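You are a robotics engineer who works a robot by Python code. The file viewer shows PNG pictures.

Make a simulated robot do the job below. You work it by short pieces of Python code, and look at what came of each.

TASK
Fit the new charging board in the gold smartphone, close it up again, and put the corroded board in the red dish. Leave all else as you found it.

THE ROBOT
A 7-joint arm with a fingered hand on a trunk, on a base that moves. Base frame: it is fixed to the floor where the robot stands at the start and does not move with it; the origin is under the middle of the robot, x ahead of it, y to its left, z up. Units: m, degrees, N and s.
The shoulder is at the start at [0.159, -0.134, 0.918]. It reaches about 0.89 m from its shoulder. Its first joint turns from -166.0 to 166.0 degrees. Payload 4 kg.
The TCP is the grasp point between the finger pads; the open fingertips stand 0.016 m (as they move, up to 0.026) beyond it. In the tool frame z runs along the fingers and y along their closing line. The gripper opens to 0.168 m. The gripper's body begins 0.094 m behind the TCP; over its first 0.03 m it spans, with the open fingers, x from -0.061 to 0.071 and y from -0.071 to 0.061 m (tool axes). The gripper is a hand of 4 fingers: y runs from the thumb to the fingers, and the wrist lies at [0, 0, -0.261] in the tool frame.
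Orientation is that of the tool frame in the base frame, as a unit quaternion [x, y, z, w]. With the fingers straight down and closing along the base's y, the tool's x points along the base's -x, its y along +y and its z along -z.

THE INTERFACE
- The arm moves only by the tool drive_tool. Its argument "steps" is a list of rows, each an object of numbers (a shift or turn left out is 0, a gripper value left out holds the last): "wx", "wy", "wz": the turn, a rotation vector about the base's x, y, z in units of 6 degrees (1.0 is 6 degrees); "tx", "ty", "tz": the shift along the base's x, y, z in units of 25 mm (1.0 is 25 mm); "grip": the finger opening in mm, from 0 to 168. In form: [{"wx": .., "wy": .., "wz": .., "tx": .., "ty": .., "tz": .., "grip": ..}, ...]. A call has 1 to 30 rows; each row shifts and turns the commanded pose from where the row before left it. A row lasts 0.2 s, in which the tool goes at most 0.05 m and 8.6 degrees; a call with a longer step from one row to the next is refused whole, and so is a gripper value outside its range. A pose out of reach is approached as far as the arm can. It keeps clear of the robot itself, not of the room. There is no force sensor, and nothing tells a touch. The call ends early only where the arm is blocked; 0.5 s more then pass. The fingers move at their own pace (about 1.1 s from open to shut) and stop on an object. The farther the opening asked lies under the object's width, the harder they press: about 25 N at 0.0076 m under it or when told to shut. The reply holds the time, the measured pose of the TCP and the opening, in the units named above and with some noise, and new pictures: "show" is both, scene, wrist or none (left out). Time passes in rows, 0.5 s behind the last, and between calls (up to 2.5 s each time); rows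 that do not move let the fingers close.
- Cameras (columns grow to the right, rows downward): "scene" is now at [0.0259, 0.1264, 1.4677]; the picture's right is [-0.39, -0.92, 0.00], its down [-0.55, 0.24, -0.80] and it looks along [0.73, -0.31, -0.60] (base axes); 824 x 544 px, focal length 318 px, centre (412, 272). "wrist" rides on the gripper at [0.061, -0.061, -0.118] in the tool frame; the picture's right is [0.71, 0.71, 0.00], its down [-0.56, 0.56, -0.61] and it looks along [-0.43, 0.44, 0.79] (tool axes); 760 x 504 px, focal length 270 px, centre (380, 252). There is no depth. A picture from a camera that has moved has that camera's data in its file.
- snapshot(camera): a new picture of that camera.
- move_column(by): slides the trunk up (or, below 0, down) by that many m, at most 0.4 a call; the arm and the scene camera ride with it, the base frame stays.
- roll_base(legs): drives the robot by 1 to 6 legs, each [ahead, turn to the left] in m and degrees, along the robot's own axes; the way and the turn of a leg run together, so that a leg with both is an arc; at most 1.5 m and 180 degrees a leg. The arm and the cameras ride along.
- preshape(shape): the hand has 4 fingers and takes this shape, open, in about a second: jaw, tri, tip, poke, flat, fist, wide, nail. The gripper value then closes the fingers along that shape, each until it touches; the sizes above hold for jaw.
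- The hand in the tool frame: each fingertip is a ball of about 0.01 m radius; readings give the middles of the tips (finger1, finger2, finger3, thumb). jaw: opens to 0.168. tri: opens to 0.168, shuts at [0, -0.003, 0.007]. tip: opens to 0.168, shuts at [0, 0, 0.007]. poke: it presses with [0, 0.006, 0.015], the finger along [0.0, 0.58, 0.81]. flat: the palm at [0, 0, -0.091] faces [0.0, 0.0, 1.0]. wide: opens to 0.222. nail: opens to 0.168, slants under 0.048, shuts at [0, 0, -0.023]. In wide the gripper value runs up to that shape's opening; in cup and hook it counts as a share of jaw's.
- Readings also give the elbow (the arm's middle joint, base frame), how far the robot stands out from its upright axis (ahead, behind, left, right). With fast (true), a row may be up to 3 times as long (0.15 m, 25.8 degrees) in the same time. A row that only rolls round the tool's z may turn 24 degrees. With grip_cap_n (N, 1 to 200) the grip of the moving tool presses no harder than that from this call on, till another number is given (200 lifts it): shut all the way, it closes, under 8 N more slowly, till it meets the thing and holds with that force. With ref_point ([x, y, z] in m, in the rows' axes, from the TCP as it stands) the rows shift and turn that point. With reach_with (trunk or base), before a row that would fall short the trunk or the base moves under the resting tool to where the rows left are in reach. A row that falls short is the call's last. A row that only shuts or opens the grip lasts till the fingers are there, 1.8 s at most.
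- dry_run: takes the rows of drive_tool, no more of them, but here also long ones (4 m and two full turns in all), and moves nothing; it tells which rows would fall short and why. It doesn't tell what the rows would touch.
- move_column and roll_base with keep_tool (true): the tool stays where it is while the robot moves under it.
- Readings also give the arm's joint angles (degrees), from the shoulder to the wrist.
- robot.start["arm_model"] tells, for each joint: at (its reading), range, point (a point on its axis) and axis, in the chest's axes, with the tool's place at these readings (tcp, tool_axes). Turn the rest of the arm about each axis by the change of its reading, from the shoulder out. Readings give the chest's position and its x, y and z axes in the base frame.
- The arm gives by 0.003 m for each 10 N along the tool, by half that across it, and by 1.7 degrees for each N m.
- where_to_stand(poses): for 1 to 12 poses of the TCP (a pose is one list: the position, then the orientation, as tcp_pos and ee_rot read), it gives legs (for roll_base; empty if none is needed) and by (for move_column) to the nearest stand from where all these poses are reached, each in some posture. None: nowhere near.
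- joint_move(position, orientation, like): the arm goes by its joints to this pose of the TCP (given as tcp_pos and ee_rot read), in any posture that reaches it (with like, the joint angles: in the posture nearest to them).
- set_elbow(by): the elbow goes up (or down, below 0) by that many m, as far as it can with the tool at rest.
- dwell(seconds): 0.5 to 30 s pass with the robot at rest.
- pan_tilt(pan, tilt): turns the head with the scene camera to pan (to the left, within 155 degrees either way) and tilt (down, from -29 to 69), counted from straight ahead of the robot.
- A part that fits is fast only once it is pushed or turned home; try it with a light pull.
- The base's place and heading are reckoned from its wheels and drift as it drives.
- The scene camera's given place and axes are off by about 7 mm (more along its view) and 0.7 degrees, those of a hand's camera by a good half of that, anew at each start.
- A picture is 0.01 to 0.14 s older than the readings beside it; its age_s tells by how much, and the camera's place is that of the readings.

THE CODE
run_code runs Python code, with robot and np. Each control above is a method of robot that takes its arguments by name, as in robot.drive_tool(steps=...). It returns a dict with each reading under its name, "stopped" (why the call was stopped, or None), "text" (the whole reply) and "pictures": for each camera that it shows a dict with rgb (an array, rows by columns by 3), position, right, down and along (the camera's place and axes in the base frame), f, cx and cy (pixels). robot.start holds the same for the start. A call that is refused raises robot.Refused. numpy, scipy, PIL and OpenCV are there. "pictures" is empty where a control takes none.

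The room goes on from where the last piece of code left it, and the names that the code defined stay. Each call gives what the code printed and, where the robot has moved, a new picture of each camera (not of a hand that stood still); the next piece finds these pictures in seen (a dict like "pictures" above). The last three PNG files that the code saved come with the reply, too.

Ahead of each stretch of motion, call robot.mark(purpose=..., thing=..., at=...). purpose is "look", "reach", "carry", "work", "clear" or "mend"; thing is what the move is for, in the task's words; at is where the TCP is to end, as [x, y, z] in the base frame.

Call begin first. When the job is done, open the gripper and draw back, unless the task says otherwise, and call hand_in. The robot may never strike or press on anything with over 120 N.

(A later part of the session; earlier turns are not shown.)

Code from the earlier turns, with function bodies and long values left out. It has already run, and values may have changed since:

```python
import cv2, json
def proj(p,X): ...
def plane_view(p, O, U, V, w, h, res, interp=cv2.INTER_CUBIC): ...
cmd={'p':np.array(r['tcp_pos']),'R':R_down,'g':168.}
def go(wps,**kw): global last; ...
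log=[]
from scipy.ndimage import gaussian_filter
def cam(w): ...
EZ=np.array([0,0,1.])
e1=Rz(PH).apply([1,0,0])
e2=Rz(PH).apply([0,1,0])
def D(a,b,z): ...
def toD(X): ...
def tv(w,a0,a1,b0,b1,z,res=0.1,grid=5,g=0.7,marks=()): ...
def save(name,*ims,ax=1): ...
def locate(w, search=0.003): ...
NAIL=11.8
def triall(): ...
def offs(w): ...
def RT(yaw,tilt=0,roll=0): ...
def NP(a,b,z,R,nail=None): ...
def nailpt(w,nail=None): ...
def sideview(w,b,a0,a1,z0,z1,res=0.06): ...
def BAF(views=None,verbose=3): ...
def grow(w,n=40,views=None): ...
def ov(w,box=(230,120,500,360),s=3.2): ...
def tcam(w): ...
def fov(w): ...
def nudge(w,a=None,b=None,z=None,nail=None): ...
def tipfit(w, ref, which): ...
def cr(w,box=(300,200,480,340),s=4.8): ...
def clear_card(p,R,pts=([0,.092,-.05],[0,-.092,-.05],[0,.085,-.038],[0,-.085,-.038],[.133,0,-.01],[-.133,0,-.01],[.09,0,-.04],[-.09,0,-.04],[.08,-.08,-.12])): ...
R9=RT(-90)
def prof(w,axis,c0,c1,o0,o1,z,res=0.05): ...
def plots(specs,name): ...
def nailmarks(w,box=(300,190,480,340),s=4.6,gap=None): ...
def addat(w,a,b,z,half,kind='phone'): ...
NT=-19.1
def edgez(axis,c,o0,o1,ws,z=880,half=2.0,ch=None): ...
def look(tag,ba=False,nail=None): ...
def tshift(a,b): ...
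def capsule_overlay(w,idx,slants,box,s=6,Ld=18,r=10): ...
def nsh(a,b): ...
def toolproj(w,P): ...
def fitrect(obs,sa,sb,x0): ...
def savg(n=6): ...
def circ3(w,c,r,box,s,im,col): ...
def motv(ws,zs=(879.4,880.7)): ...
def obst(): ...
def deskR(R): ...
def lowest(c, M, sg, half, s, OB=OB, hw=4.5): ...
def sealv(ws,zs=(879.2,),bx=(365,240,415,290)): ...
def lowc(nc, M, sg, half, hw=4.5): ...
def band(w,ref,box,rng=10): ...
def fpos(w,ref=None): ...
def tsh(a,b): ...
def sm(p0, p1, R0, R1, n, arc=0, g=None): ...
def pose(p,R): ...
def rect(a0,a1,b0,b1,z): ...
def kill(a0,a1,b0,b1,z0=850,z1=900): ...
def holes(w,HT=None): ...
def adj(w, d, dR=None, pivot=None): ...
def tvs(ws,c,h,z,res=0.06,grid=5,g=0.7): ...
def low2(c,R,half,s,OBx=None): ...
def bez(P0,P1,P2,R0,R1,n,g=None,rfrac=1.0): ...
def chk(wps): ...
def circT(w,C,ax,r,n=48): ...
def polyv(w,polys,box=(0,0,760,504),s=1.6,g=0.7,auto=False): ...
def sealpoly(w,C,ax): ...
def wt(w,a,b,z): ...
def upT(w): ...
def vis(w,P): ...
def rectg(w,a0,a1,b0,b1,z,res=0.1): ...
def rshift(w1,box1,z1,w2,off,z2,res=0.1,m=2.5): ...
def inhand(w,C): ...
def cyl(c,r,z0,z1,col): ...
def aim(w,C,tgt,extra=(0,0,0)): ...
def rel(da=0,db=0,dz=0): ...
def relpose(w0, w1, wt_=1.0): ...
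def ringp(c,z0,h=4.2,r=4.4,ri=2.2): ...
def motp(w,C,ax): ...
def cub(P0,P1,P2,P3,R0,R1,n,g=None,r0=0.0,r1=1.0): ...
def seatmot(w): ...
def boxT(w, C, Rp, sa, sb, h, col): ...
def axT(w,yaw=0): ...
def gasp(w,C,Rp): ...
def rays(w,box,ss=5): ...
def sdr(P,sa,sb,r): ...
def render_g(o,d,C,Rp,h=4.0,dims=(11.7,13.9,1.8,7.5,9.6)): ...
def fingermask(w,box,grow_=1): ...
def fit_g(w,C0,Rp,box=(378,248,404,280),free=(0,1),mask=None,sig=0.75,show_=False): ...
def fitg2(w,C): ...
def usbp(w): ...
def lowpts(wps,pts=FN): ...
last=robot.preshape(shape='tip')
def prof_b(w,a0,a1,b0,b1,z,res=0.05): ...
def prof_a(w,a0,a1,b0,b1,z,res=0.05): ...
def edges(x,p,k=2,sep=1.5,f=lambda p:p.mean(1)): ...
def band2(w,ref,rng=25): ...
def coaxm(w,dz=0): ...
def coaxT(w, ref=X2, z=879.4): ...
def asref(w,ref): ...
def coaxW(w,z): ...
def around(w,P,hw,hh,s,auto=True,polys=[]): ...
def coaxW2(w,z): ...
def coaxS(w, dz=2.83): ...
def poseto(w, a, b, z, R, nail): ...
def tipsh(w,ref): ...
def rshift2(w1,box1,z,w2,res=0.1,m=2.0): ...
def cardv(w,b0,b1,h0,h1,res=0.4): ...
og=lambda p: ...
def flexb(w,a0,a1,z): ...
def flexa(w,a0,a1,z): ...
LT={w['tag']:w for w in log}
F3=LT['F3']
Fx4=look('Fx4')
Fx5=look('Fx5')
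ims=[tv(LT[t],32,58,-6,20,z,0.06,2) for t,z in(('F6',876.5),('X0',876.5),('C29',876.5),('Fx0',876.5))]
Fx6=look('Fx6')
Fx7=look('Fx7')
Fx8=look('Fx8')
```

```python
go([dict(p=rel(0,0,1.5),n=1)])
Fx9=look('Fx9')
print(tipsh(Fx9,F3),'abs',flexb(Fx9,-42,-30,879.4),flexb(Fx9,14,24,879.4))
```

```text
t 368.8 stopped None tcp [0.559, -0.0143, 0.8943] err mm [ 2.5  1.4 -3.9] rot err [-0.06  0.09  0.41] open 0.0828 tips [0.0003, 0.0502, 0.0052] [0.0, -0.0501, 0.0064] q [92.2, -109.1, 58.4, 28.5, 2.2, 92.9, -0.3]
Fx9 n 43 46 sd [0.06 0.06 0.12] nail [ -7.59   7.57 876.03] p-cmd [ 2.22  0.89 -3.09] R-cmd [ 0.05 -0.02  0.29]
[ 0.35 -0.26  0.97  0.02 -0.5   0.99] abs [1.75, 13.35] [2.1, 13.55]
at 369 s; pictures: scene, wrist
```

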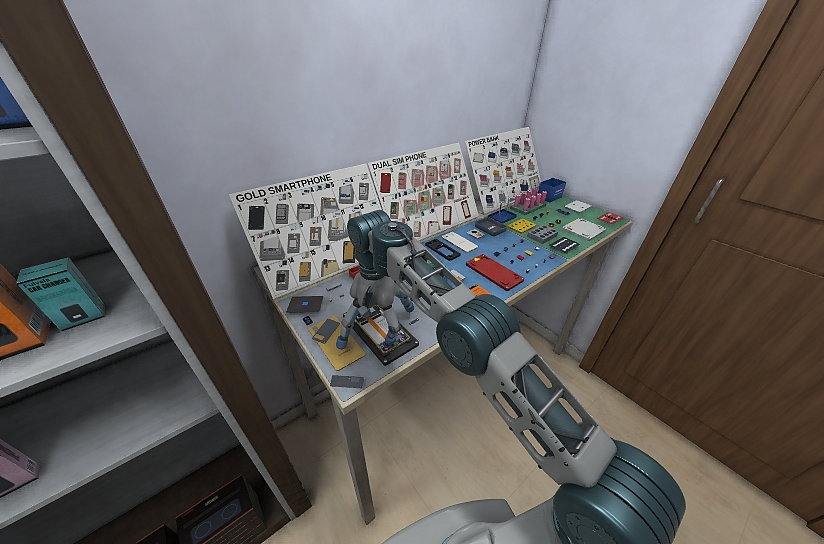

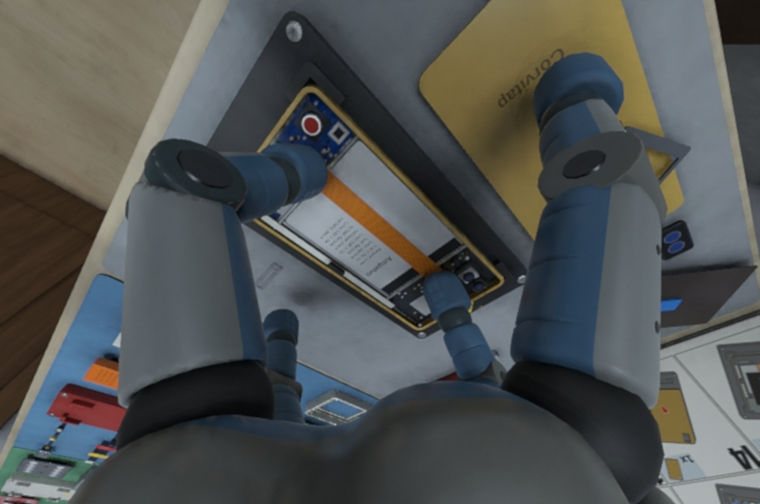

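```python
go([dict(p=rel(0,0,1.0),n=1)])
Fx10=look('Fx10')
print(tipsh(Fx10,F3),'abs',flexb(Fx10,-42,-30,879.4),flexb(Fx10,14,24,879.4))
```

```text
t 369.5 stopped None tcp [0.5594, -0.0132, 0.8972] err mm [ 2.9  2.5 -2. ] rot err [0.03 0.02 0.25] open 0.0827 tips [0.0003, 0.0502, 0.0052] [0.0, -0.0501, 0.0064] q [92.0, -108.9, 58.1, 28.5, 2.2, 93.1, -0.3]
Fx10 n 44 48 sd [0.06 0.06 0.14] nail [ -7.43   7.52 878.65] p-cmd [ 2.37  0.86 -1.47] R-cmd [ 0.11 -0.08  0.23]
[ 0.45 -0.23  0.98 -0.26  0.22  0.76] abs [0.55, 12.5] [0.7, 12.55]
at 369 s; pictures: scene, wrist
```

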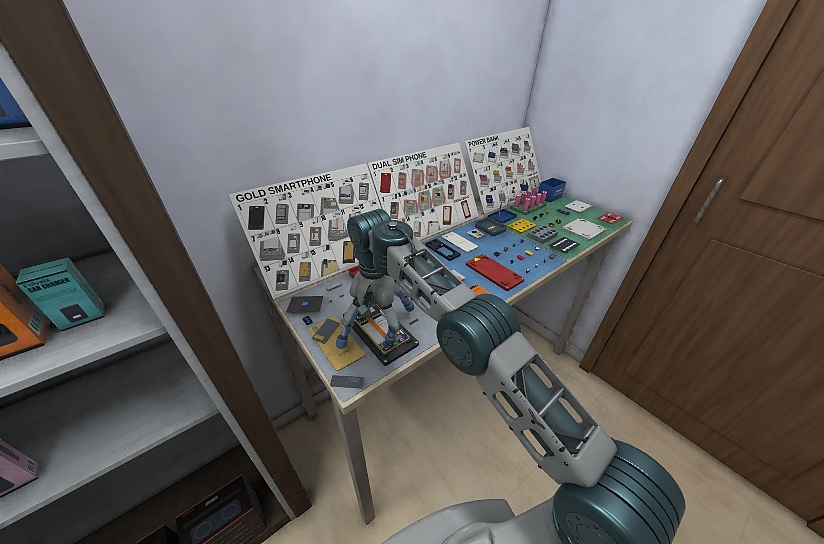

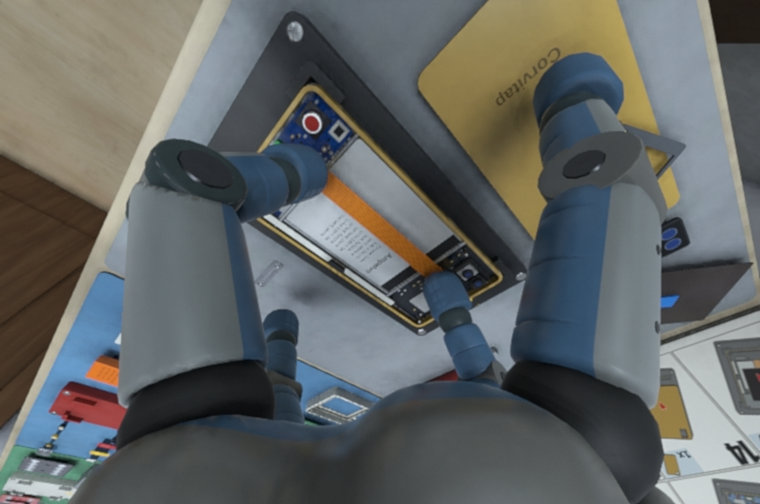

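```python
for w in log:
    if re.match(r'^(N\d+|O\d+|Fx\d+|F\d)$',w['tag']) if 're' in globals() else w['tag'][0] in 'NOF':
        print(w['tag'],w.get('shape'),np.round(nailpt(w,NT if w.get('shape')=='tip' else NAIL),2),'p-cmd z %.2f'%((w['p']-w['cp'])[2]*1e3),'cmdz %.2f'%(w['cp'][2]*1e3),w['opening'])
```

```text
F0 tip [ -8.66   8.09 890.3 ] p-cmd z -0.70 cmdz 910.10 0.0978
F1 tip [ -7.69   7.63 877.55] p-cmd z -0.03 cmdz 896.68 0.0977
F2 tip [ -7.22   7.47 877.06] p-cmd z -0.52 cmdz 896.68 0.0825
F3 tip [ -7.36   7.44 876.92] p-cmd z -0.67 cmdz 896.68 0.0825
F4 tip [ -7.05   7.76 888.19] p-cmd z -0.40 cmdz 907.68 0.083
F5 tip [ 10.86   7.93 878.9 ] p-cmd z -0.11 cmdz 898.10 0.083
F6 tip [ 10.92   7.73 878.36] p-cmd z -0.65 cmdz 898.10 0.0929
O0 tip [-72.28  -7.19 884.05] p-cmd z -2.75 cmdz 905.90 0.012
O1 tip [-72.49  -7.79 875.21] p-cmd z -2.07 cmdz 896.39 0.0105
O2 tip [-72.59  -8.01 876.39] p-cmd z -0.90 cmdz 896.39 0.0022
O3 tip [-72.59  -8.14 879.39] p-cmd z -2.90 cmdz 901.39 0.0026
O4 tip [-72.5   -7.08 896.28] p-cmd z -2.01 cmdz 917.39 0.0026
O5 tip [ 206.89 -108.02  893.16] p-cmd z -3.85 cmdz 915.76 0.0026
O6 tip [ 206.97 -106.34  875.16] p-cmd z -3.01 cmdz 896.92 0.0026
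N0 tip [  89.34 -118.22  894.94] p-cmd z -2.06 cmdz 916.10 0.0119
N1 tip [  86.93 -116.57  865.08] p-cmd z -2.51 cmdz 886.69 0.0119
N2 tip [  85.68 -116.98  862.22] p-cmd z -2.43 cmdz 883.75 0.0119
N3 tip [  85.34 -117.23  863.28] p-cmd z -1.37 cmdz 883.75 0.0031
N4 tip [  84.68 -116.66  891.05] p-cmd z -1.61 cmdz 911.75 0.0031
N5 tip [-72.11 -10.13 889.43] p-cmd z -0.06 cmdz 908.59 0.0031
N6 tip [-72.38  -7.87 883.76] p-cmd z -0.72 cmdz 903.59 0.0031
N7 tip [-72.25  -8.2  878.45] p-cmd z -2.04 cmdz 899.59 0.0031
N8 tip [-72.27  -8.67 876.53] p-cmd z -1.36 cmdz 896.99 0.0031
N9 tip [-72.29  -8.62 876.4 ] p-cmd z 1.51 cmdz 893.99 0.0034
N10 tip [-72.39  -8.71 877.45] p-cmd z -2.03 cmdz 898.59 0.0034
N11 tip [-72.08  -8.15 875.7 ] p-cmd z 4.72 cmdz 890.09 0.0037
N12 tip [-72.3   -7.37 875.72] p-cmd z -1.26 cmdz 896.09 0.0041
N13 tip [-72.37  -7.87 878.79] p-cmd z -1.69 cmdz 899.59 0.0045
N14 tip [-73.01 -11.4  913.33] p-cmd z -1.15 cmdz 933.59 0.0128
Fx0 tip [ 10.87   8.09 881.42] p-cmd z -1.68 cmdz 902.20 0.095
Fx1 tip [  9.71   7.86 877.25] p-cmd z -1.03 cmdz 897.38 0.095
Fx2 tip [  9.6    7.96 877.52] p-cmd z -0.76 cmdz 897.38 0.0826
Fx3 tip [ -8.12   6.83 880.94] p-cmd z -1.32 cmdz 901.36 0.0827
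Fx4 tip [ -7.71   7.48 879.14] p-cmd z -1.18 cmdz 899.42 0.0827
Fx5 tip [ -7.51   7.71 877.89] p-cmd z 0.47 cmdz 896.52 0.0829
Fx6 tip [ -7.81   7.75 876.8 ] p-cmd z 2.38 cmdz 893.52 0.0829
Fx7 tip [ -7.68   7.71 876.01] p-cmd z 3.59 cmdz 891.52 0.0827
Fx8 tip [ -7.8    7.62 876.06] p-cmd z -1.57 cmdz 896.72 0.0828
Fx9 tip [ -7.59   7.57 876.03] p-cmd z -3.09 cmdz 898.22 0.0828
Fx10 tip [ -7.43   7.52 878.65] p-cmd z -1.47 cmdz 899.22 0.0827
at 369 s; pictures: none, as the robot has not moved
```

```python
import linecache
print(go.__code__.co_filename, look.__code__.co_filename)
ks=[k for k in linecache.cache if k.startswith(go.__code__.co_filename[:4])]
print(len(ks),ks[:3],ks[-3:])
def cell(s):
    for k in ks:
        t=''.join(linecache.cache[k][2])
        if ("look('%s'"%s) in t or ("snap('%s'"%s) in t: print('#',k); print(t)
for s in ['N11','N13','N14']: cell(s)
```

```text
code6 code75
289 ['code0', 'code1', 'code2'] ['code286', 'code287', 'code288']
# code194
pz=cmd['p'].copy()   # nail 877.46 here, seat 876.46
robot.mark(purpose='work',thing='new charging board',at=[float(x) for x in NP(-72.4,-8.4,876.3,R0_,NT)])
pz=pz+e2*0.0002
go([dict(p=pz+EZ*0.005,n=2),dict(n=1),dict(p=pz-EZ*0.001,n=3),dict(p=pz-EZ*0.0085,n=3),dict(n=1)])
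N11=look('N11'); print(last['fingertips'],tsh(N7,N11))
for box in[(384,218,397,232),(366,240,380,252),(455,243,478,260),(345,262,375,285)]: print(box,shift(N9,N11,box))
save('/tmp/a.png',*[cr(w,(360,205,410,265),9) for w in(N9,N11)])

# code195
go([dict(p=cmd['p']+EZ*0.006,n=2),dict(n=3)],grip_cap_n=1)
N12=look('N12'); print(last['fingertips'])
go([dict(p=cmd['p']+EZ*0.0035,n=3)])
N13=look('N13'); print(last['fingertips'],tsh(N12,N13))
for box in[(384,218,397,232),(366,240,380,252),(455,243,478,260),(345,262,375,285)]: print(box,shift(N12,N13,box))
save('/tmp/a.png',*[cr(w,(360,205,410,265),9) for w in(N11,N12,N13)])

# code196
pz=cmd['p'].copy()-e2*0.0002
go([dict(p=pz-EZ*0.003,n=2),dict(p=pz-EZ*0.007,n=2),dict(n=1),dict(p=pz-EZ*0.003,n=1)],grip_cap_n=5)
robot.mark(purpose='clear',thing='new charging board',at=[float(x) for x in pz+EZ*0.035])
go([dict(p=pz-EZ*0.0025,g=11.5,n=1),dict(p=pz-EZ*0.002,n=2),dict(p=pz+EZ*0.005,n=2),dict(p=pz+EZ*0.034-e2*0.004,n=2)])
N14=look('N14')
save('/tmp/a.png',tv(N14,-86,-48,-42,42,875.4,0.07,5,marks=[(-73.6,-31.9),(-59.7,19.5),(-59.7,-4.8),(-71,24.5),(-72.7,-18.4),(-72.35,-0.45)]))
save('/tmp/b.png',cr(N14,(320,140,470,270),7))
at 369 s; pictures: none, as the robot has not moved
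```

```python
robot.mark(purpose='work',thing='orange flex cable',at=np.round(NP(-7.7,7.65,876.1,R9,NT),4).tolist())
pz=Fx7['cp'].copy()
go([dict(p=rel(0,0,4.5),n=2),dict(n=1),dict(p=pz+EZ*0.0065,n=3),dict(p=pz+EZ*0.002,n=3),dict(p=pz,n=2)])
Fx11=look('Fx11')
print(tipsh(Fx11,F3),'abs',flexb(Fx11,-42,-30,879.4),flexb(Fx11,14,24,879.4))
```

```text
t 372.1 stopped None tcp [0.5583, -0.0147, 0.8935] err mm [1.8 1.  2. ] rot err [ 0.14 -0.21  0.25] open 0.0828 tips [0.0003, 0.0502, 0.0052] [0.0, -0.0501, 0.0064] q [91.3, -109.2, 56.0, 33.1, 8.7, 90.5, -5.8]
Fx11 n 46 50 sd [0.07 0.07 0.14] nail [ -8.11   7.74 875.82] p-cmd [1.59 0.89 3.4 ] R-cmd [ 0.12 -0.26  0.25]
[ 0.8  -0.4   0.97  0.42 -0.57  0.99] abs [1.85, 13.5] [2.05, 13.6]
at 372 s; pictures: scene, wrist
```

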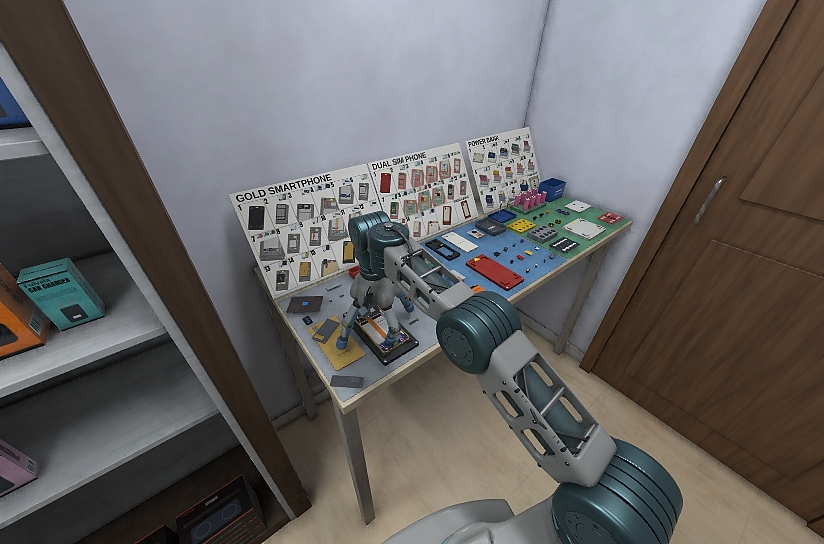

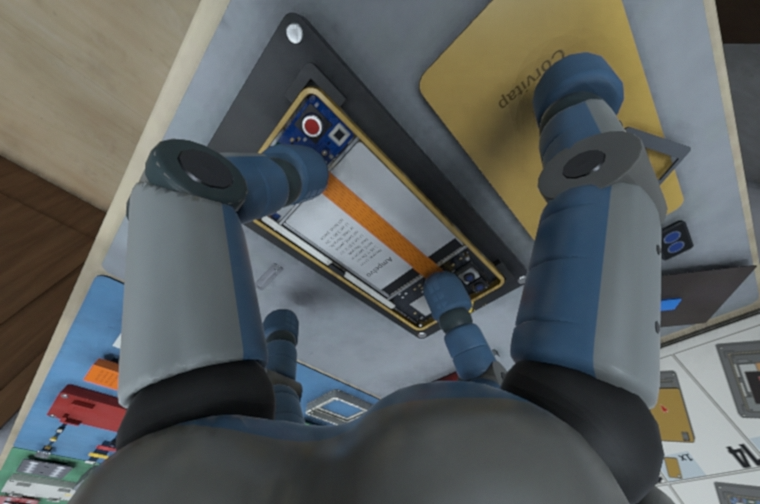

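```python
go([dict(p=rel(0.3,0,4.5),n=2),dict(p=rel(0.3,0,6.2),n=2)])
Fx12=look('Fx12')
print(tipsh(Fx12,F3),'abs',flexb(Fx12,-42,-30,879.4),flexb(Fx12,14,24,879.4))
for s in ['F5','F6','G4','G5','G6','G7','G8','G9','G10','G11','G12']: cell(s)
```

```text
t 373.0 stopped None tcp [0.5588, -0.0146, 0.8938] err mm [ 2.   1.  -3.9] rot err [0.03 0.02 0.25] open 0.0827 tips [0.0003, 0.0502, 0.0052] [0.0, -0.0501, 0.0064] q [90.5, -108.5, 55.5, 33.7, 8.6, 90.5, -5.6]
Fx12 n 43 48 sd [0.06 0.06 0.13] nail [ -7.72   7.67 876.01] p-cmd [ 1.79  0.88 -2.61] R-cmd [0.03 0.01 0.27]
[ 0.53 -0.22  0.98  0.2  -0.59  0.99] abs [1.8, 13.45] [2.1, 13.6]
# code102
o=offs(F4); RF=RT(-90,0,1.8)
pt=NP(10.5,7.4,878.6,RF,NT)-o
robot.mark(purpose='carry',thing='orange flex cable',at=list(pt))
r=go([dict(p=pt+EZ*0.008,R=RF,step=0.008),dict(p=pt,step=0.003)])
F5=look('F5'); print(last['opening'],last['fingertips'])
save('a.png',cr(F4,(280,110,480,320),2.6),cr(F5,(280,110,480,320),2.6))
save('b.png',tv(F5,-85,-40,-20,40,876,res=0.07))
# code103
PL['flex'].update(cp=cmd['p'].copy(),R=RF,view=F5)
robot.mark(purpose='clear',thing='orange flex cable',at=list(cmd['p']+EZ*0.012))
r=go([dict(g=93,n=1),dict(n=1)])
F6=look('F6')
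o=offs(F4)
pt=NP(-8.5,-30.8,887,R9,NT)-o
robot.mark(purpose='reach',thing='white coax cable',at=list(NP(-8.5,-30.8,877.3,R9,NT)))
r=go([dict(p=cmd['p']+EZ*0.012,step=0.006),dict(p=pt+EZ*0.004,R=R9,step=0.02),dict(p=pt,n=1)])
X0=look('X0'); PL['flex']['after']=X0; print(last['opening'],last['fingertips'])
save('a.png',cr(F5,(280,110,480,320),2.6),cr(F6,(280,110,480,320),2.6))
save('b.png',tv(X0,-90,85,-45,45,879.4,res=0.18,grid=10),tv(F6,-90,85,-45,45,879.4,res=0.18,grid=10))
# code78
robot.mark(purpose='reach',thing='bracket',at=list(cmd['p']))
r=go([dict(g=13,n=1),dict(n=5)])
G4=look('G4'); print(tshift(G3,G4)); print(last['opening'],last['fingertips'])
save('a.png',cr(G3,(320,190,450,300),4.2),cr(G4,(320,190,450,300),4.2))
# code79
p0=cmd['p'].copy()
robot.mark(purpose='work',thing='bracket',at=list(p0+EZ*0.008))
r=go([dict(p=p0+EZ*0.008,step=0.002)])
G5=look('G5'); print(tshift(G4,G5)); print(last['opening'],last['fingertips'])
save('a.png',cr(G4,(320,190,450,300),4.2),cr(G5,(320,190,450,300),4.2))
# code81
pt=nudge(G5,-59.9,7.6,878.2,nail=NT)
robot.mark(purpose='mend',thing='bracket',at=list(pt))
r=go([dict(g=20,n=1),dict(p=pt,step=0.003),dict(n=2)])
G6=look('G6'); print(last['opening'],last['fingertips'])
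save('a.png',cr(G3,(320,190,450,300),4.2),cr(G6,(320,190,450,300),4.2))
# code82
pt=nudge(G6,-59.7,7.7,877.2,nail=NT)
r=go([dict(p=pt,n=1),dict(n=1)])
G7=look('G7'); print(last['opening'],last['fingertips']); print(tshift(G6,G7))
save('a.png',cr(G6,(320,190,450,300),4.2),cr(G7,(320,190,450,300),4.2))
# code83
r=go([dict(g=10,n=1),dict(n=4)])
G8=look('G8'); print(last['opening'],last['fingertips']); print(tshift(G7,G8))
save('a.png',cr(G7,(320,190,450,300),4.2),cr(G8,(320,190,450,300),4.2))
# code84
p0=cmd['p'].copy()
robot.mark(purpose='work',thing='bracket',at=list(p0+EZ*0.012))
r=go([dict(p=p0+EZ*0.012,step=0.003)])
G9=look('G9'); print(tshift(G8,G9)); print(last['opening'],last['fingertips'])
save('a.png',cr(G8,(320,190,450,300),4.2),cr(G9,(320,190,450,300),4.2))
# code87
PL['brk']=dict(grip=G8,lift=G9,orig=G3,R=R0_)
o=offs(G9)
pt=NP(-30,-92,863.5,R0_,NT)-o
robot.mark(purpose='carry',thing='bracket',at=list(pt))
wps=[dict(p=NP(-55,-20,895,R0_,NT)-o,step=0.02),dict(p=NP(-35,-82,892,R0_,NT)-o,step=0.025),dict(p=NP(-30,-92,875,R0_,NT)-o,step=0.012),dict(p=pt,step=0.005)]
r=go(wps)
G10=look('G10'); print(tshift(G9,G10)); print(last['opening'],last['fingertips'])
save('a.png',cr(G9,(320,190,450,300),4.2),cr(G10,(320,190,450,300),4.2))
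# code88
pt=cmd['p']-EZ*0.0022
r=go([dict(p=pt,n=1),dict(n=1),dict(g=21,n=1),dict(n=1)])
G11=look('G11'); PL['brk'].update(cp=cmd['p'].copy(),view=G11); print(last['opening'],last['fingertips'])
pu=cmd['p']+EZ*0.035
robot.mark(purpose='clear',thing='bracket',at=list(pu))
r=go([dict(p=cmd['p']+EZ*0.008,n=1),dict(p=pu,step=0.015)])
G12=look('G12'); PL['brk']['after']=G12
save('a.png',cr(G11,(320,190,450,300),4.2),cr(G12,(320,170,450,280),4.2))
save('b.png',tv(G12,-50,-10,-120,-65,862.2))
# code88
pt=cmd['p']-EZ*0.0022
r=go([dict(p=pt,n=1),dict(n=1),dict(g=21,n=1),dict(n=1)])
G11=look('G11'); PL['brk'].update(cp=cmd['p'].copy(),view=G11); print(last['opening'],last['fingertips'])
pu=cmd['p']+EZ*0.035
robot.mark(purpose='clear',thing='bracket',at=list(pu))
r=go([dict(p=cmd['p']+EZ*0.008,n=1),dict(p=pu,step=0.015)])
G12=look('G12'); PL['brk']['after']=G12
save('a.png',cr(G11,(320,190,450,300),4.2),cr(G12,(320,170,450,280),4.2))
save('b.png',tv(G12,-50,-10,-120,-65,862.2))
at 373 s; pictures: scene, wrist
```

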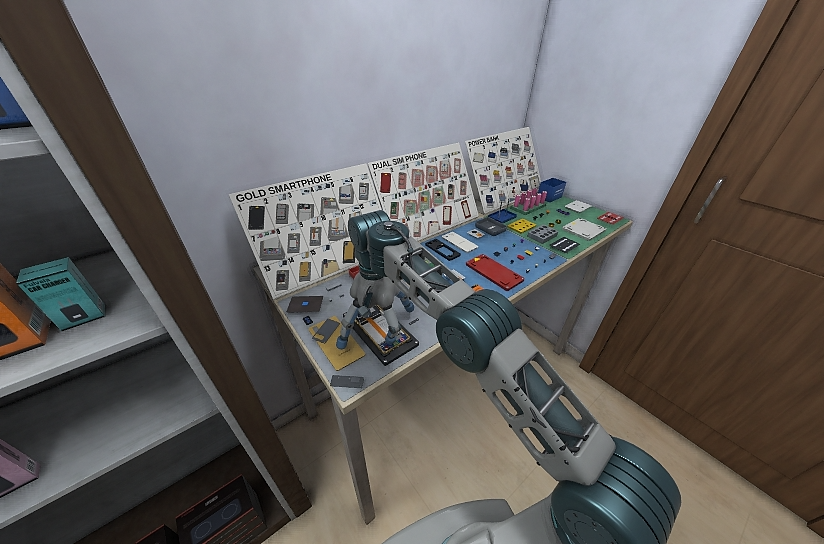

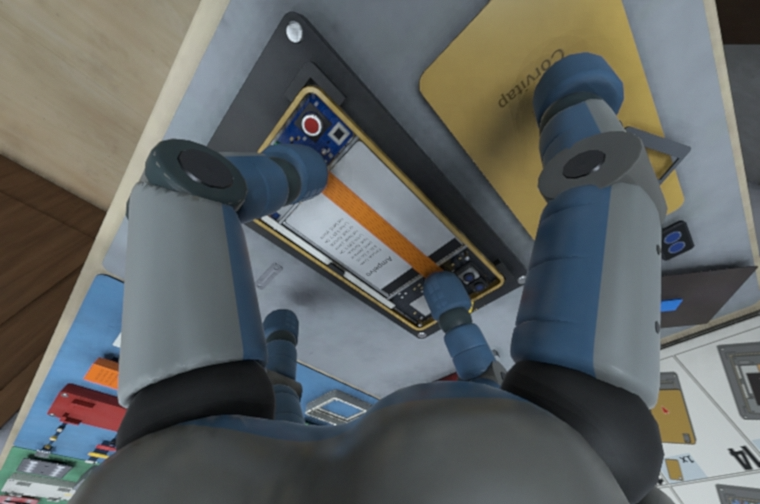

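```python
LT={w['tag']:w for w in log}
for t in ['G3','G4','G6','G7','G8','G9','G10','G11','G12']:
    if t in LT: w=LT[t]; print(t,np.round(nailpt(w,NT),2),np.round(offs(w)*1e3,2),w['opening'])
save('b.png',*[cr(LT[t],(330,205,430,295),4.2) for t in('G7','G8','G9','G11')])
save('a.png',*[tv(LT[t],-44,-18,-112,-68,862.0,0.07,2) for t in('G12','C29','Fx12','X5')])
import os; os.remove('/tmp/t.png')
```

```text
G4 [-60.     7.85 879.  ] [ 2.64  0.7  -0.98] 0.0136
G6 [-59.34   7.02 878.8 ] [ 3.08  0.4  -0.39] 0.0204
G7 [-60.21   7.83 877.2 ] [ 2.44  0.24 -0.21] 0.0204
G8 [-60.23   7.63 877.28] [ 2.47  0.03 -0.13] 0.0126
G9 [-60.4    7.56 888.52] [ 2.32 -0.08 -0.88] 0.0121
G10 [-29.61 -91.73 862.53] [ 2.47  0.08 -1.65] 0.012
G11 [-29.4  -91.67 860.67] [ 2.66  0.2  -1.3 ] 0.0226
G12 [-29.61 -91.29 894.79] [ 2.35  0.49 -2.19] 0.0227
at 373 s; pictures: b.png
```

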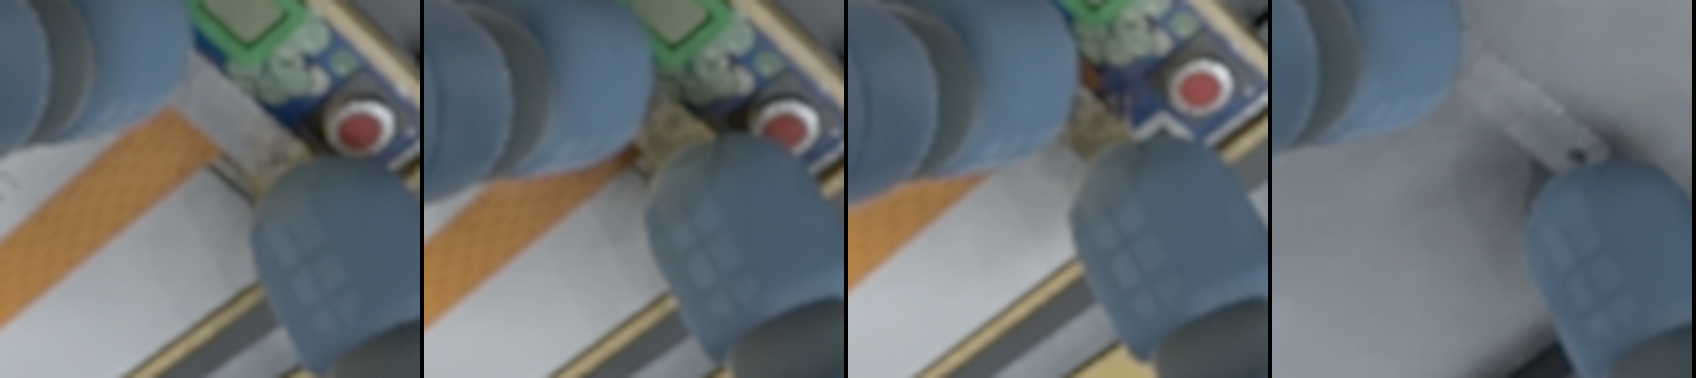

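```python
P=D(-31,-89,862)
c=[]
for w in log[log.index(LT['G12']) if False else [i for i,v in enumerate(log) if v is LT['G12']][0]:]:
    uv=proj(cam(w),[P])[0]; d=np.linalg.norm(cam(w)['position']-P)
    if 20<uv[0]<740 and 20<uv[1]<484: c.append((w['tag'],int(uv[0]),int(uv[1]),int(d*1e3)))
print(c)
save('a.png',*[tv(LT[t],-44,-18,-112,-68,862.0,0.1,2) for t in('G12','C29','Fx12')])
```

```text
[('G12', 386, 202, 186), ('F0', 274, 264, 227), ('F1', 268, 274, 218), ('F2', 267, 274, 217), ('F3', 267, 275, 217), ('F4', 271, 265, 225), ('F5', 247, 259, 218), ('F6', 247, 259, 217), ('X0', 302, 239, 200), ('X1', 298, 247, 192), ('X2', 298, 247, 192), ('X3', 301, 239, 199), ('X4', 264, 244, 202), ('X5', 273, 229, 217), ('Y0', 209, 165, 166), ('Y1', 202, 169, 161), ('Y2', 199, 172, 161), ('Y3', 199, 172, 161), ('Y4', 213, 161, 170), ('Y5', 213, 161, 170), ('Y6', 381, 291, 162), ('Y7', 314, 192, 173), ('Y8', 265, 200, 169), ('Y9', 261, 212, 162), ('Y10', 261, 211, 162), ('Y11', 266, 204, 167), ('Y12', 368, 296, 159), ('Y13', 377, 260, 178), ('M0', 118, 118, 158), ('M1', 107, 132, 154), ('M2', 108, 133, 153), ('M3', 111, 134, 153), ('M4', 119, 127, 157), ('M5', 344, 304, 175), ('M6', 175, 113, 168), ('M7', 126, 124, 159), ('M8', 136, 135, 158), ('M9', 136, 137, 157), ('M10', 126, 129, 159), ('M11', 128, 131, 158), ('M12', 133, 128, 161), ('M13', 132, 127, 161), ('M14', 127, 128, 159), ('M15', 131, 132, 159), ('M16', 137, 119, 164), ('M17', 106, 126, 153), ('M18', 97, 134, 152), ('M19', 99, 134, 150), ('M20', 98, 137, 150), ('M21', 105, 124, 154), ('M22', 343, 300, 177), ('M23', 342, 302, 177), ('M24', 353, 263, 185), ('Z0', 249, 127, 140), ('Z1', 237, 130, 136), ('Z2', 239, 132, 136), ('Z3', 240, 134, 136), ('Z4', 245, 131, 140), ('Z5', 242, 134, 137), ('Z6', 239, 132, 135), ('Z7',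 238, 131, 135), ('Z8', 241, 132, 138), ('Z9', 250, 124, 143), ('Z10', 384, 327, 189), ('Z11', 380, 281, 198), ('O0', 234, 165, 186), ('O1', 228, 171, 179), ('O2', 229, 171, 179), ('O3', 231, 169, 182), ('O4', 242, 158, 196), ('N0', 583, 92, 198), ('N1', 615, 102, 172), ('N2', 616, 107, 169), ('N3', 614, 107, 170), ('N4', 576, 98, 193), ('N5', 243, 165, 190), ('N6', 233, 167, 185), ('N7', 230, 170, 180), ('N8', 229, 172, 179), ('N9', 229, 172, 179), ('N10', 230, 172, 179), ('N11', 228, 172, 178), ('N12', 227, 171, 178), ('N13', 230, 170, 181), ('N14', 256, 155, 210), ('S0', 348, 304, 192), ('S1', 344, 317, 187), ('S2', 341, 319, 187), ('S3', 346, 302, 192), ('S4', 244, 132, 140), ('S5', 244, 133, 137), ('S6', 244, 134, 137), ('S7', 242, 134, 138), ('S8', 241, 134, 137), ('S9', 240, 134, 136), ('S10', 238, 133, 136), ('S11', 245, 135, 139), ('S12', 242, 137, 137), ('S13', 270, 136, 152), ('Mo0', 346, 296, 179), ('Mo1', 345, 303, 177), ('Mo2', 344, 305, 177), ('Mo3', 343, 285, 182), ('Mo4', 122, 128, 158), ('Mo5', 118, 131, 156), ('Mo6', 117, 132, 156), ('Mo7', 123, 129, 159), ('Mo8', 121, 131, 157), ('Ga0', 232, 138, 173), ('Ga1', 368, 287, 162), ('Ga2', 370, 295, 160), ('Ga3', 369, 297, 160), ('Ga4', 367, 298, 160), ('Ga5', 370, 278, 166), ('Ga6', 206, 166, 163), ('Ga7', 201, 168, 161), ('Ga8', 199, 169, 160), ('Ga9', 208, 164, 164), ('Ga10', 202, 166, 159), ('C0', 278, 224, 222), ('C1', 266, 242, 205), ('C2', 267, 239, 207), ('C3', 263, 243, 201), ('C4', 264, 244, 201), ('C5', 300, 241, 197), ('C6', 301, 244, 193), ('C7', 301, 244, 193), ('C8', 300, 244, 193), ('C9', 300, 244, 193), ('C10', 300, 244, 193), ('C11', 300, 245, 193), ('C12', 300, 245, 194), ('C13', 302, 242, 199), ('C14', 299, 244, 194), ('C15', 299, 244, 194), ('C16', 299, 245, 194), ('C17', 300, 244, 195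), ('C18', 300, 245, 195), ('C19', 299, 245, 193), ('C20', 300, 246, 193), ('C21', 299, 246, 193), ('C22', 300, 247, 193), ('C23', 299, 246, 193), ('C24', 299, 246, 193), ('C25', 301, 243, 197), ('C26', 300, 248, 194), ('C27', 297, 248, 193), ('C28', 297, 248, 193), ('C29', 298, 246, 195), ('Fx0', 247, 257, 219), ('Fx1', 247, 262, 216), ('Fx2', 247, 262, 217), ('Fx3', 270, 271, 220), ('Fx4', 269, 273, 219), ('Fx5', 267, 274, 218), ('Fx6', 267, 276, 217), ('Fx7', 267, 276, 217), ('Fx8', 267, 276, 217), ('Fx9', 267, 276, 217), ('Fx10', 268, 274, 218), ('Fx11', 267, 277, 217), ('Fx12', 267, 276, 217)]
at 373 s; pictures: a.png
```

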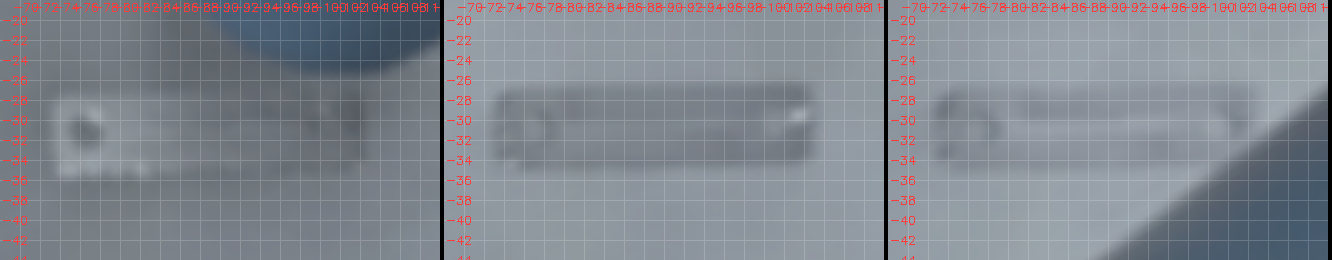

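```python
def avgv(tags,a0,a1,b0,b1,z,res=0.06,grid=2,marks=(),sig=60):
    ims=[plane_view(cam(LT[t]),D(a1,b1,z),-e2,-e1,(b1-b0)/1e3+1e-9,(a1-a0)/1e3+1e-9,res/1e3).astype(float).mean(2) for t in tags]
    g=np.mean([np.log(i+5) for i in ims],0); g=g-gaussian_filter(g,sig); lo,hi=np.percentile(g,[0.3,99.7]); im=np.clip((g-lo)/(hi-lo)*255,0,255).astype(np.uint8)
    im=np.dstack([im]*3); ov=im.copy()
    for a in np.arange(np.ceil(a0/grid)*grid,a1,grid): r=int(round((a1-a)/res)); cv2.line(ov,(0,r),(im.shape[1],r),(0,255,255),1)
    for b in np.arange(np.ceil(b0/grid)*grid,b1,grid): cc=int(round((b1-b)/res)); cv2.line(ov,(cc,0),(cc,im.shape[0]),(0,255,255),1)
    im=cv2.addWeighted(im,0.85,ov,0.15,0)
    for a in np.arange(np.ceil(a0/grid)*grid,a1,grid): cv2.putText(im,'%g'%a,(1,int((a1-a)/res)+4),0,0.4,(255,40,40),1)
    for b in np.arange(np.ceil(b0/grid/2)*grid*2,b1,grid*2): cv2.putText(im,'%g'%b,(int((b1-b)/res)-12,11),0,0.4,(255,40,40),1)
    for a,b in marks: cv2.drawMarker(im,(int(round((b1-b)/res)),int(round((a1-a)/res))),(0,255,0),cv2.MARKER_CROSS,12,1)
    return im
A1=avgv(['C%d'%i for i in range(6,30)],-40,-22,-110,-68,862.2,0.05)
A2=avgv(['S%d'%i for i in range(4,13)]+['Z%d'%i for i in range(0,10)],-40,-22,-110,-68,862.2,0.05)
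A3=avgv(['N%d'%i for i in range(5,14)]+['O0','O1','O2','O3'],-40,-22,-110,-68,862.2,0.05)
A4=avgv(['M%d'%i for i in range(7,21)],-40,-22,-110,-68,862.2,0.05)
save('a.png',np.concatenate([A1,A2],1),np.concatenate([A3,A4],1),ax=0)
```

```text
at 373 s; pictures: a.png
```

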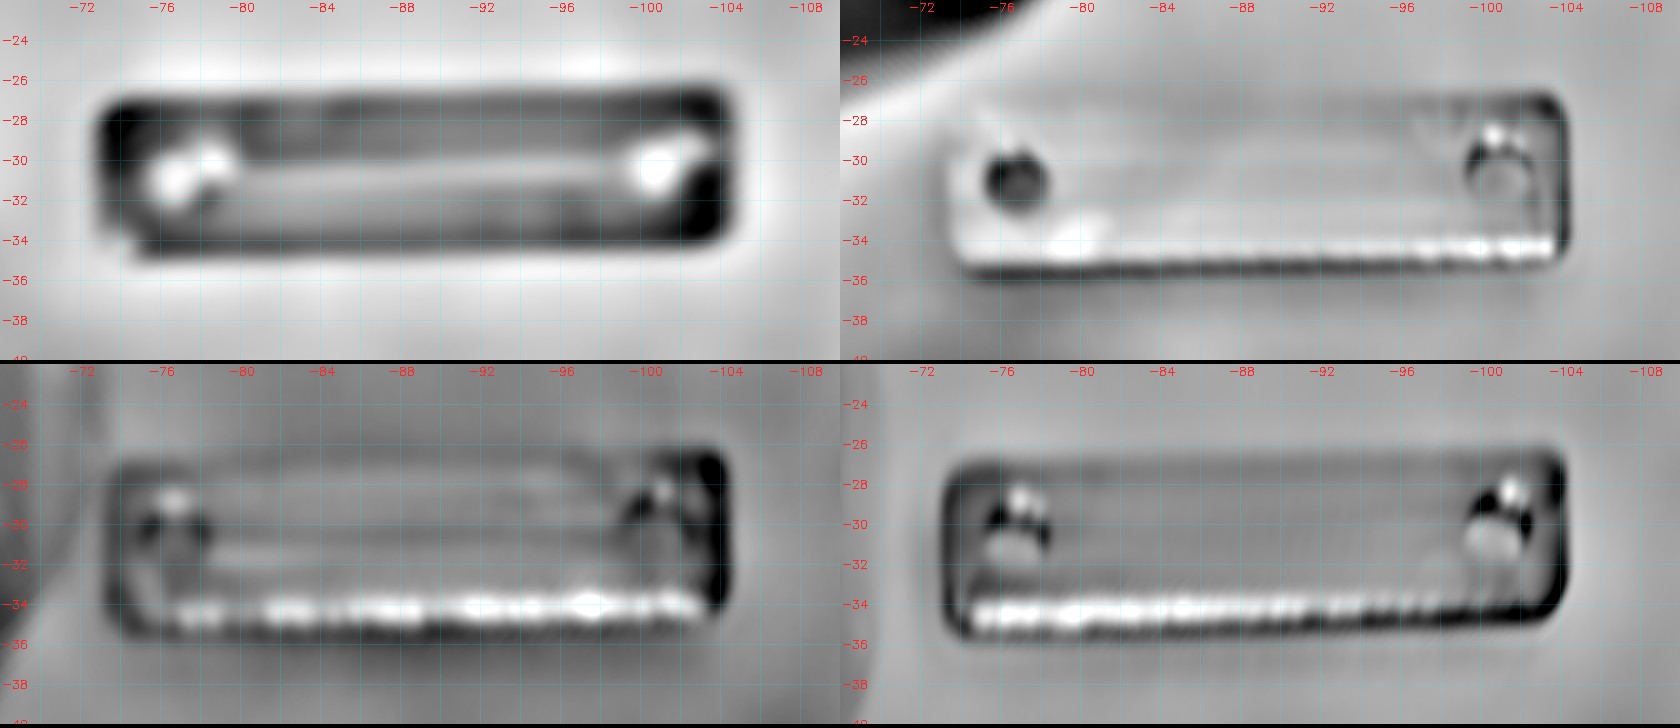

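```python
robot.mark(purpose='clear',thing='orange flex cable',at=np.round(rel(0,0,12),4).tolist())
go([dict(p=rel(0,0,-0.7),g=91,n=1),dict(n=1),dict(p=rel(0,0,3),n=1),dict(p=rel(0,0,12),n=1)],grip_cap_n=5)
Fx13=look('Fx13')
print('abs',flexb(Fx13,-42,-30,879.4),flexb(Fx13,14,24,879.4))
RB=RT(1.3)
o=np.array([2.5,0.2,-1.6])/1e3
pt=NP(-30.7,-89.4,868,RB,NT)-o
wps=cub(cmd['p'].copy(),rel(0,-10,22),pt+EZ*0.05,pt,cmd['R'],RB,14,r0=0.0,r1=0.9)
for i,w in enumerate(wps[:8]): w['g']=91-(91-20)*(i+1)/8
chk(wps); print(lowpts(wps)); print([np.round(toD(w['p'])[2]-19.1) for w in wps])
save('a.png',tv(Fx13,-85,85,-42,42,879.4,0.16,10),tv(LT['F0'],-85,85,-42,42,879.4,0.16,10))
```

```text
t 374.9 stopped None tcp [0.5587, -0.0146, 0.909] err mm [ 1.9  1.  -0.7] rot err [0.03 0.02 0.09] open 0.0917 tips [0.0004, 0.0547, 0.0075] [-0.0003, -0.0552, 0.0067] q [88.6, -106.7, 52.7, 36.1, 8.1, 90.8, -4.9]
Fx13 n 59 64 sd [0.06 0.06 0.13] nail [ -7.43   7.81 889.69] p-cmd [ 2.01  1.07 -0.93] R-cmd [ 0.1  -0.06  0.18]
abs [1.75, 13.4] [2.0, 13.55]
14 max step 12.1 7.3 every row is in reach
[[[-25, 128, 915], [5, -118, 915]], [[-41, 122, 918], [20, -119, 918]], [[-57, 111, 922], [34, -119, 922]], [[-73, 96, 925], [46, -121, 925]], [[-89, 78, 927], [57, -122, 927]], [[-104, 57, 928], [67, -123, 928]], [[-117, 34, 928], [74, -123, 928]], [[-130, 10, 926], [81, -122, 927]], [[-140, -14, 923], [85, -119, 923]], [[-148, -38, 918], [89, -113, 918]], [[-153, -60, 912], [91, -104, 912]], [[-156, -80, 905], [91, -93, 905]], [[-157, -91, 898], [91, -86, 898]], [[-157, -92, 891], [91, -86, 891]]]
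[np.float64(894.0), np.float64(897.0), np.float64(901.0), np.float64(904.0), np.float64(906.0), np.float64(907.0), np.float64(907.0), np.float64(905.0), np.float64(902.0), np.float64(897.0), np.float64(891.0), np.float64(884.0), np.float64(877.0), np.float64(870.0)]
at 375 s; pictures: scene, wrist, a.png
```

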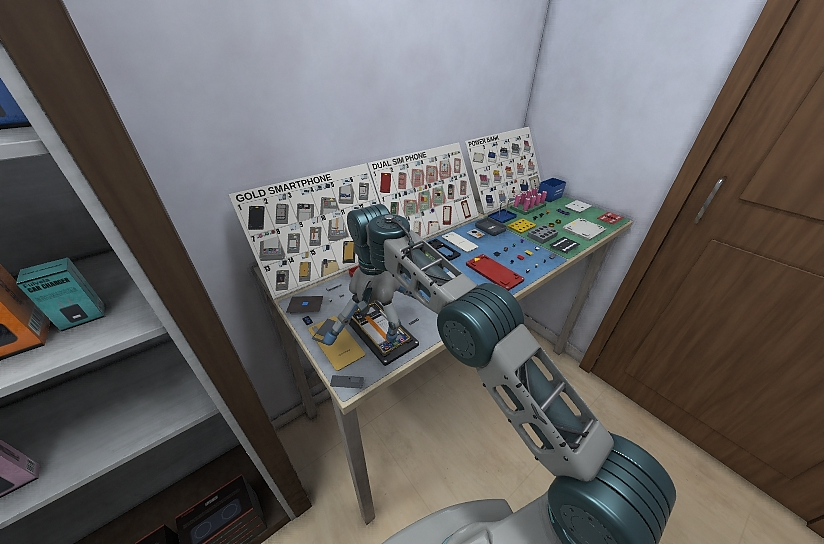

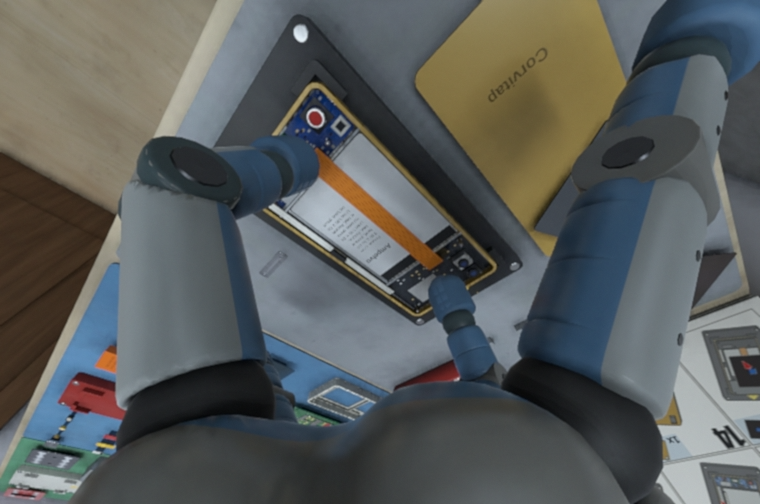

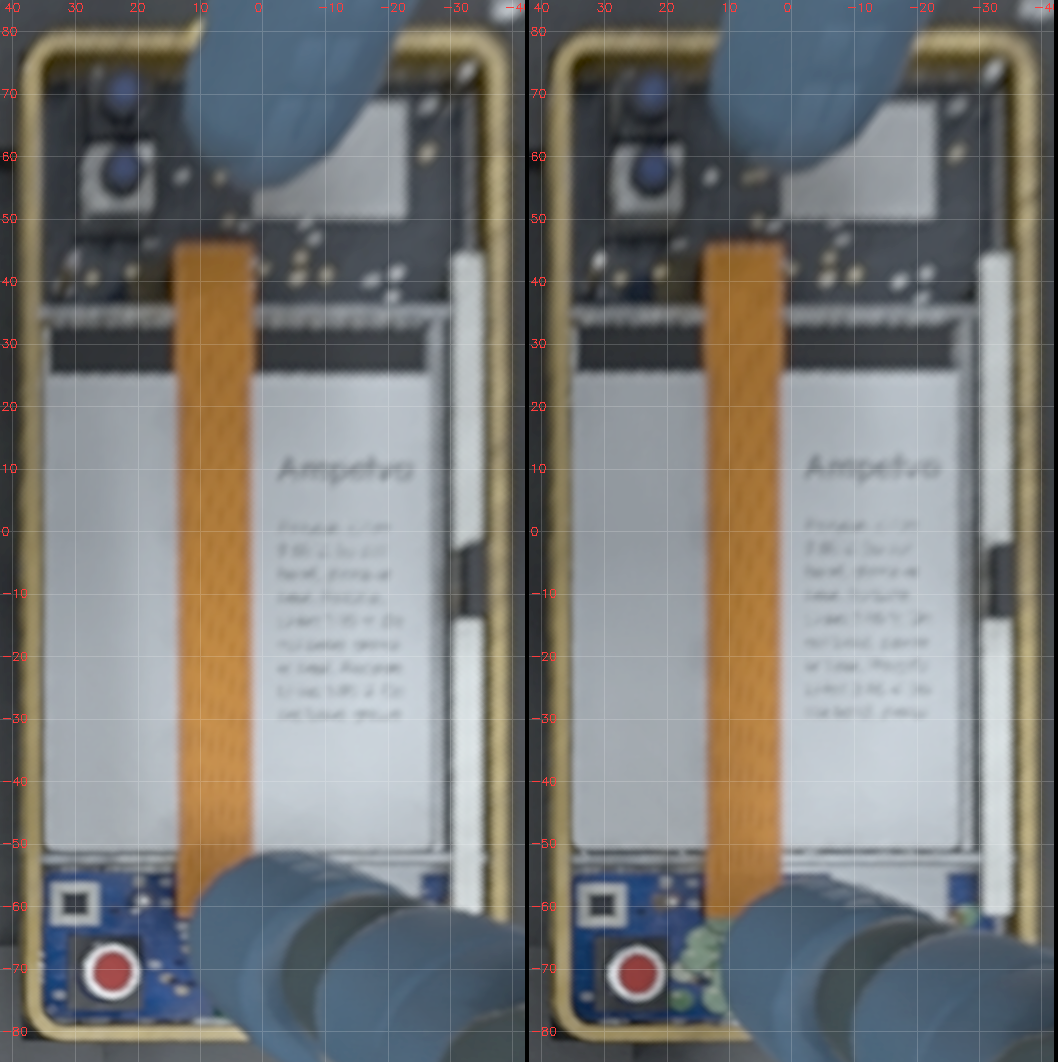

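```python
robot.mark(purpose='reach',thing='bracket',at=np.round(NP(-30.7,-89.4,860.2,RB,NT),4).tolist())
go(wps,grip_cap_n=200)
B0=look('B0'); print(last['opening'],last['fingertips'])
save('a.png',cr(B0,(330,205,430,295),7),tv(B0,-44,-18,-112,-68,862.2,0.06,2,marks=[(-30.95,-76.8),(-30.4,-100.85)])); os.remove('/tmp/t.png')
```

```text
t 378.2 stopped None tcp [0.5613, -0.1143, 0.8857] err mm [ 2.6  0.3 -3. ] rot err [0.11 0.02 0.23] open 0.0183 tips [0.0002, 0.0193, 0.0065] [-0.0006, -0.0193, 0.0068] q [88.5, -94.4, 45.1, 53.8, -0.4, 81.0, -100.0]
B0 n 25 33 sd [0.08 0.09 0.09] nail [-30.53 -89.29 867.07] p-cmd [ 2.59  0.32 -2.53] R-cmd [ 0.09 -0.14  0.2 ]
0.0183 [[0.124, 0.0009, -0.0127], [0.0002, 0.0193, 0.0065], [-0.123, 0.0005, -0.0119], [-0.0006, -0.0193, 0.0068]]
at 378 s; pictures: scene, wrist, a.png
```

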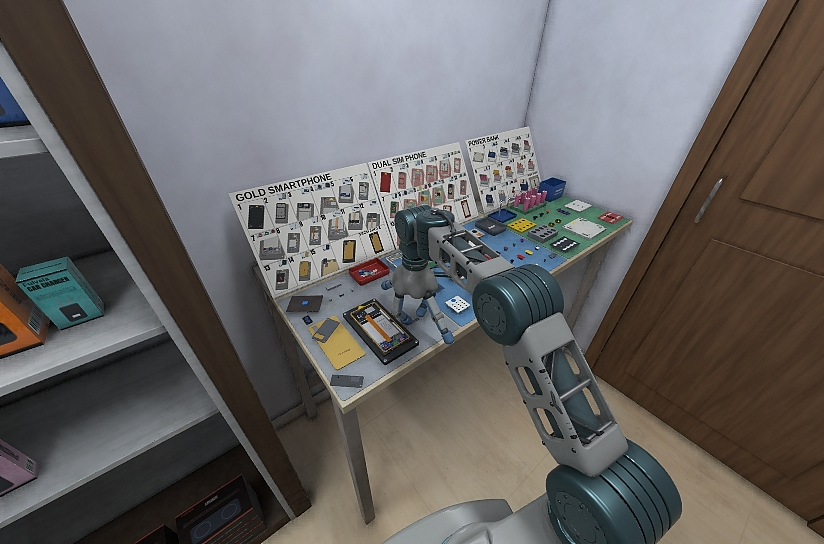

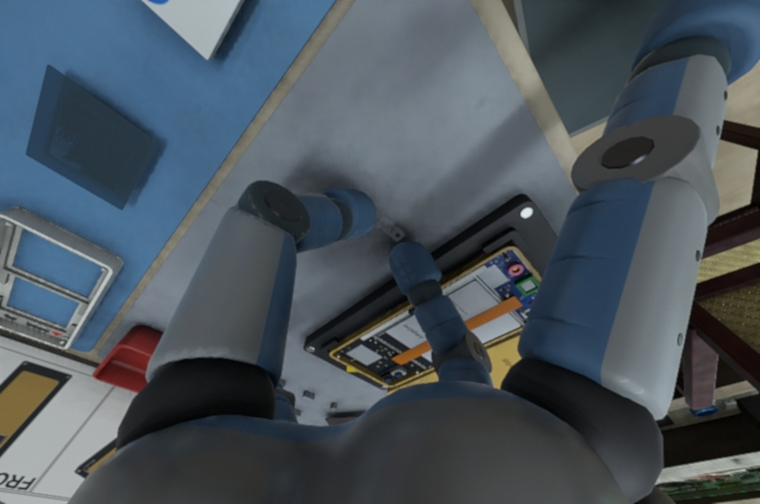

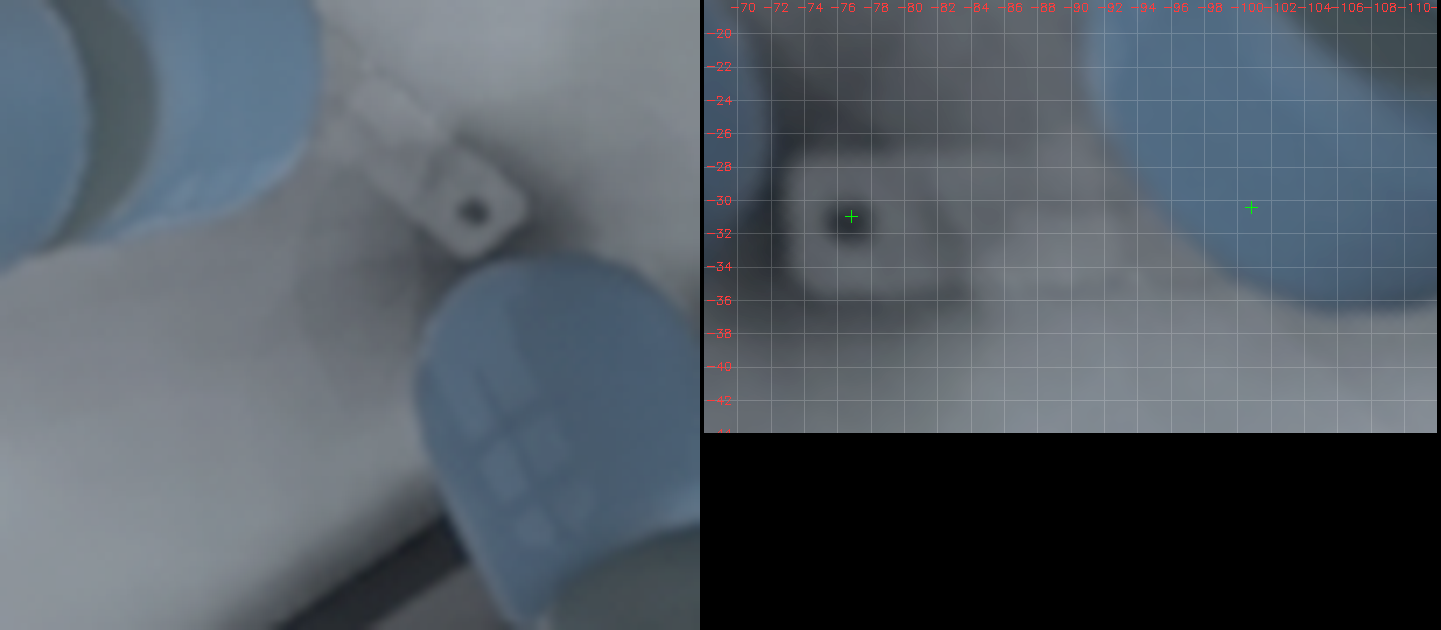

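```python
go([dict(p=nudge(B0,-30.9,-89.35,859.6,NT),n=3)])
B1=look('B1'); print(last['opening'],last['fingertips'])
save('a.png',cr(B1,(330,205,430,295),7),tv(B1,-44,-18,-112,-68,862.2,0.06,2,marks=[(-30.95,-76.8),(-30.4,-100.85)])); os.remove('/tmp/t.png')
```

```text
t 378.9 stopped None tcp [0.5606, -0.1137, 0.8806] err mm [ 2.2  1.1 -0.6] rot err [0.11 0.02 0.23] open 0.0185 tips [0.0002, 0.0193, 0.0065] [-0.0006, -0.0193, 0.0068] q [89.0, -95.0, 45.3, 54.6, 0.1, 80.0, -100.4]
B1 n 17 25 sd [0.08 0.1  0.09] nail [-31.06 -89.16 861.27] p-cmd [ 2.4   0.49 -0.86] R-cmd [ 0.   -0.11  0.14]
0.0185 [[0.124, 0.0009, -0.0127], [0.0002, 0.0193, 0.0065], [-0.1242, 0.0006, -0.0132], [-0.0006, -0.0193, 0.0068]]
at 379 s; pictures: scene, wrist, a.png
```

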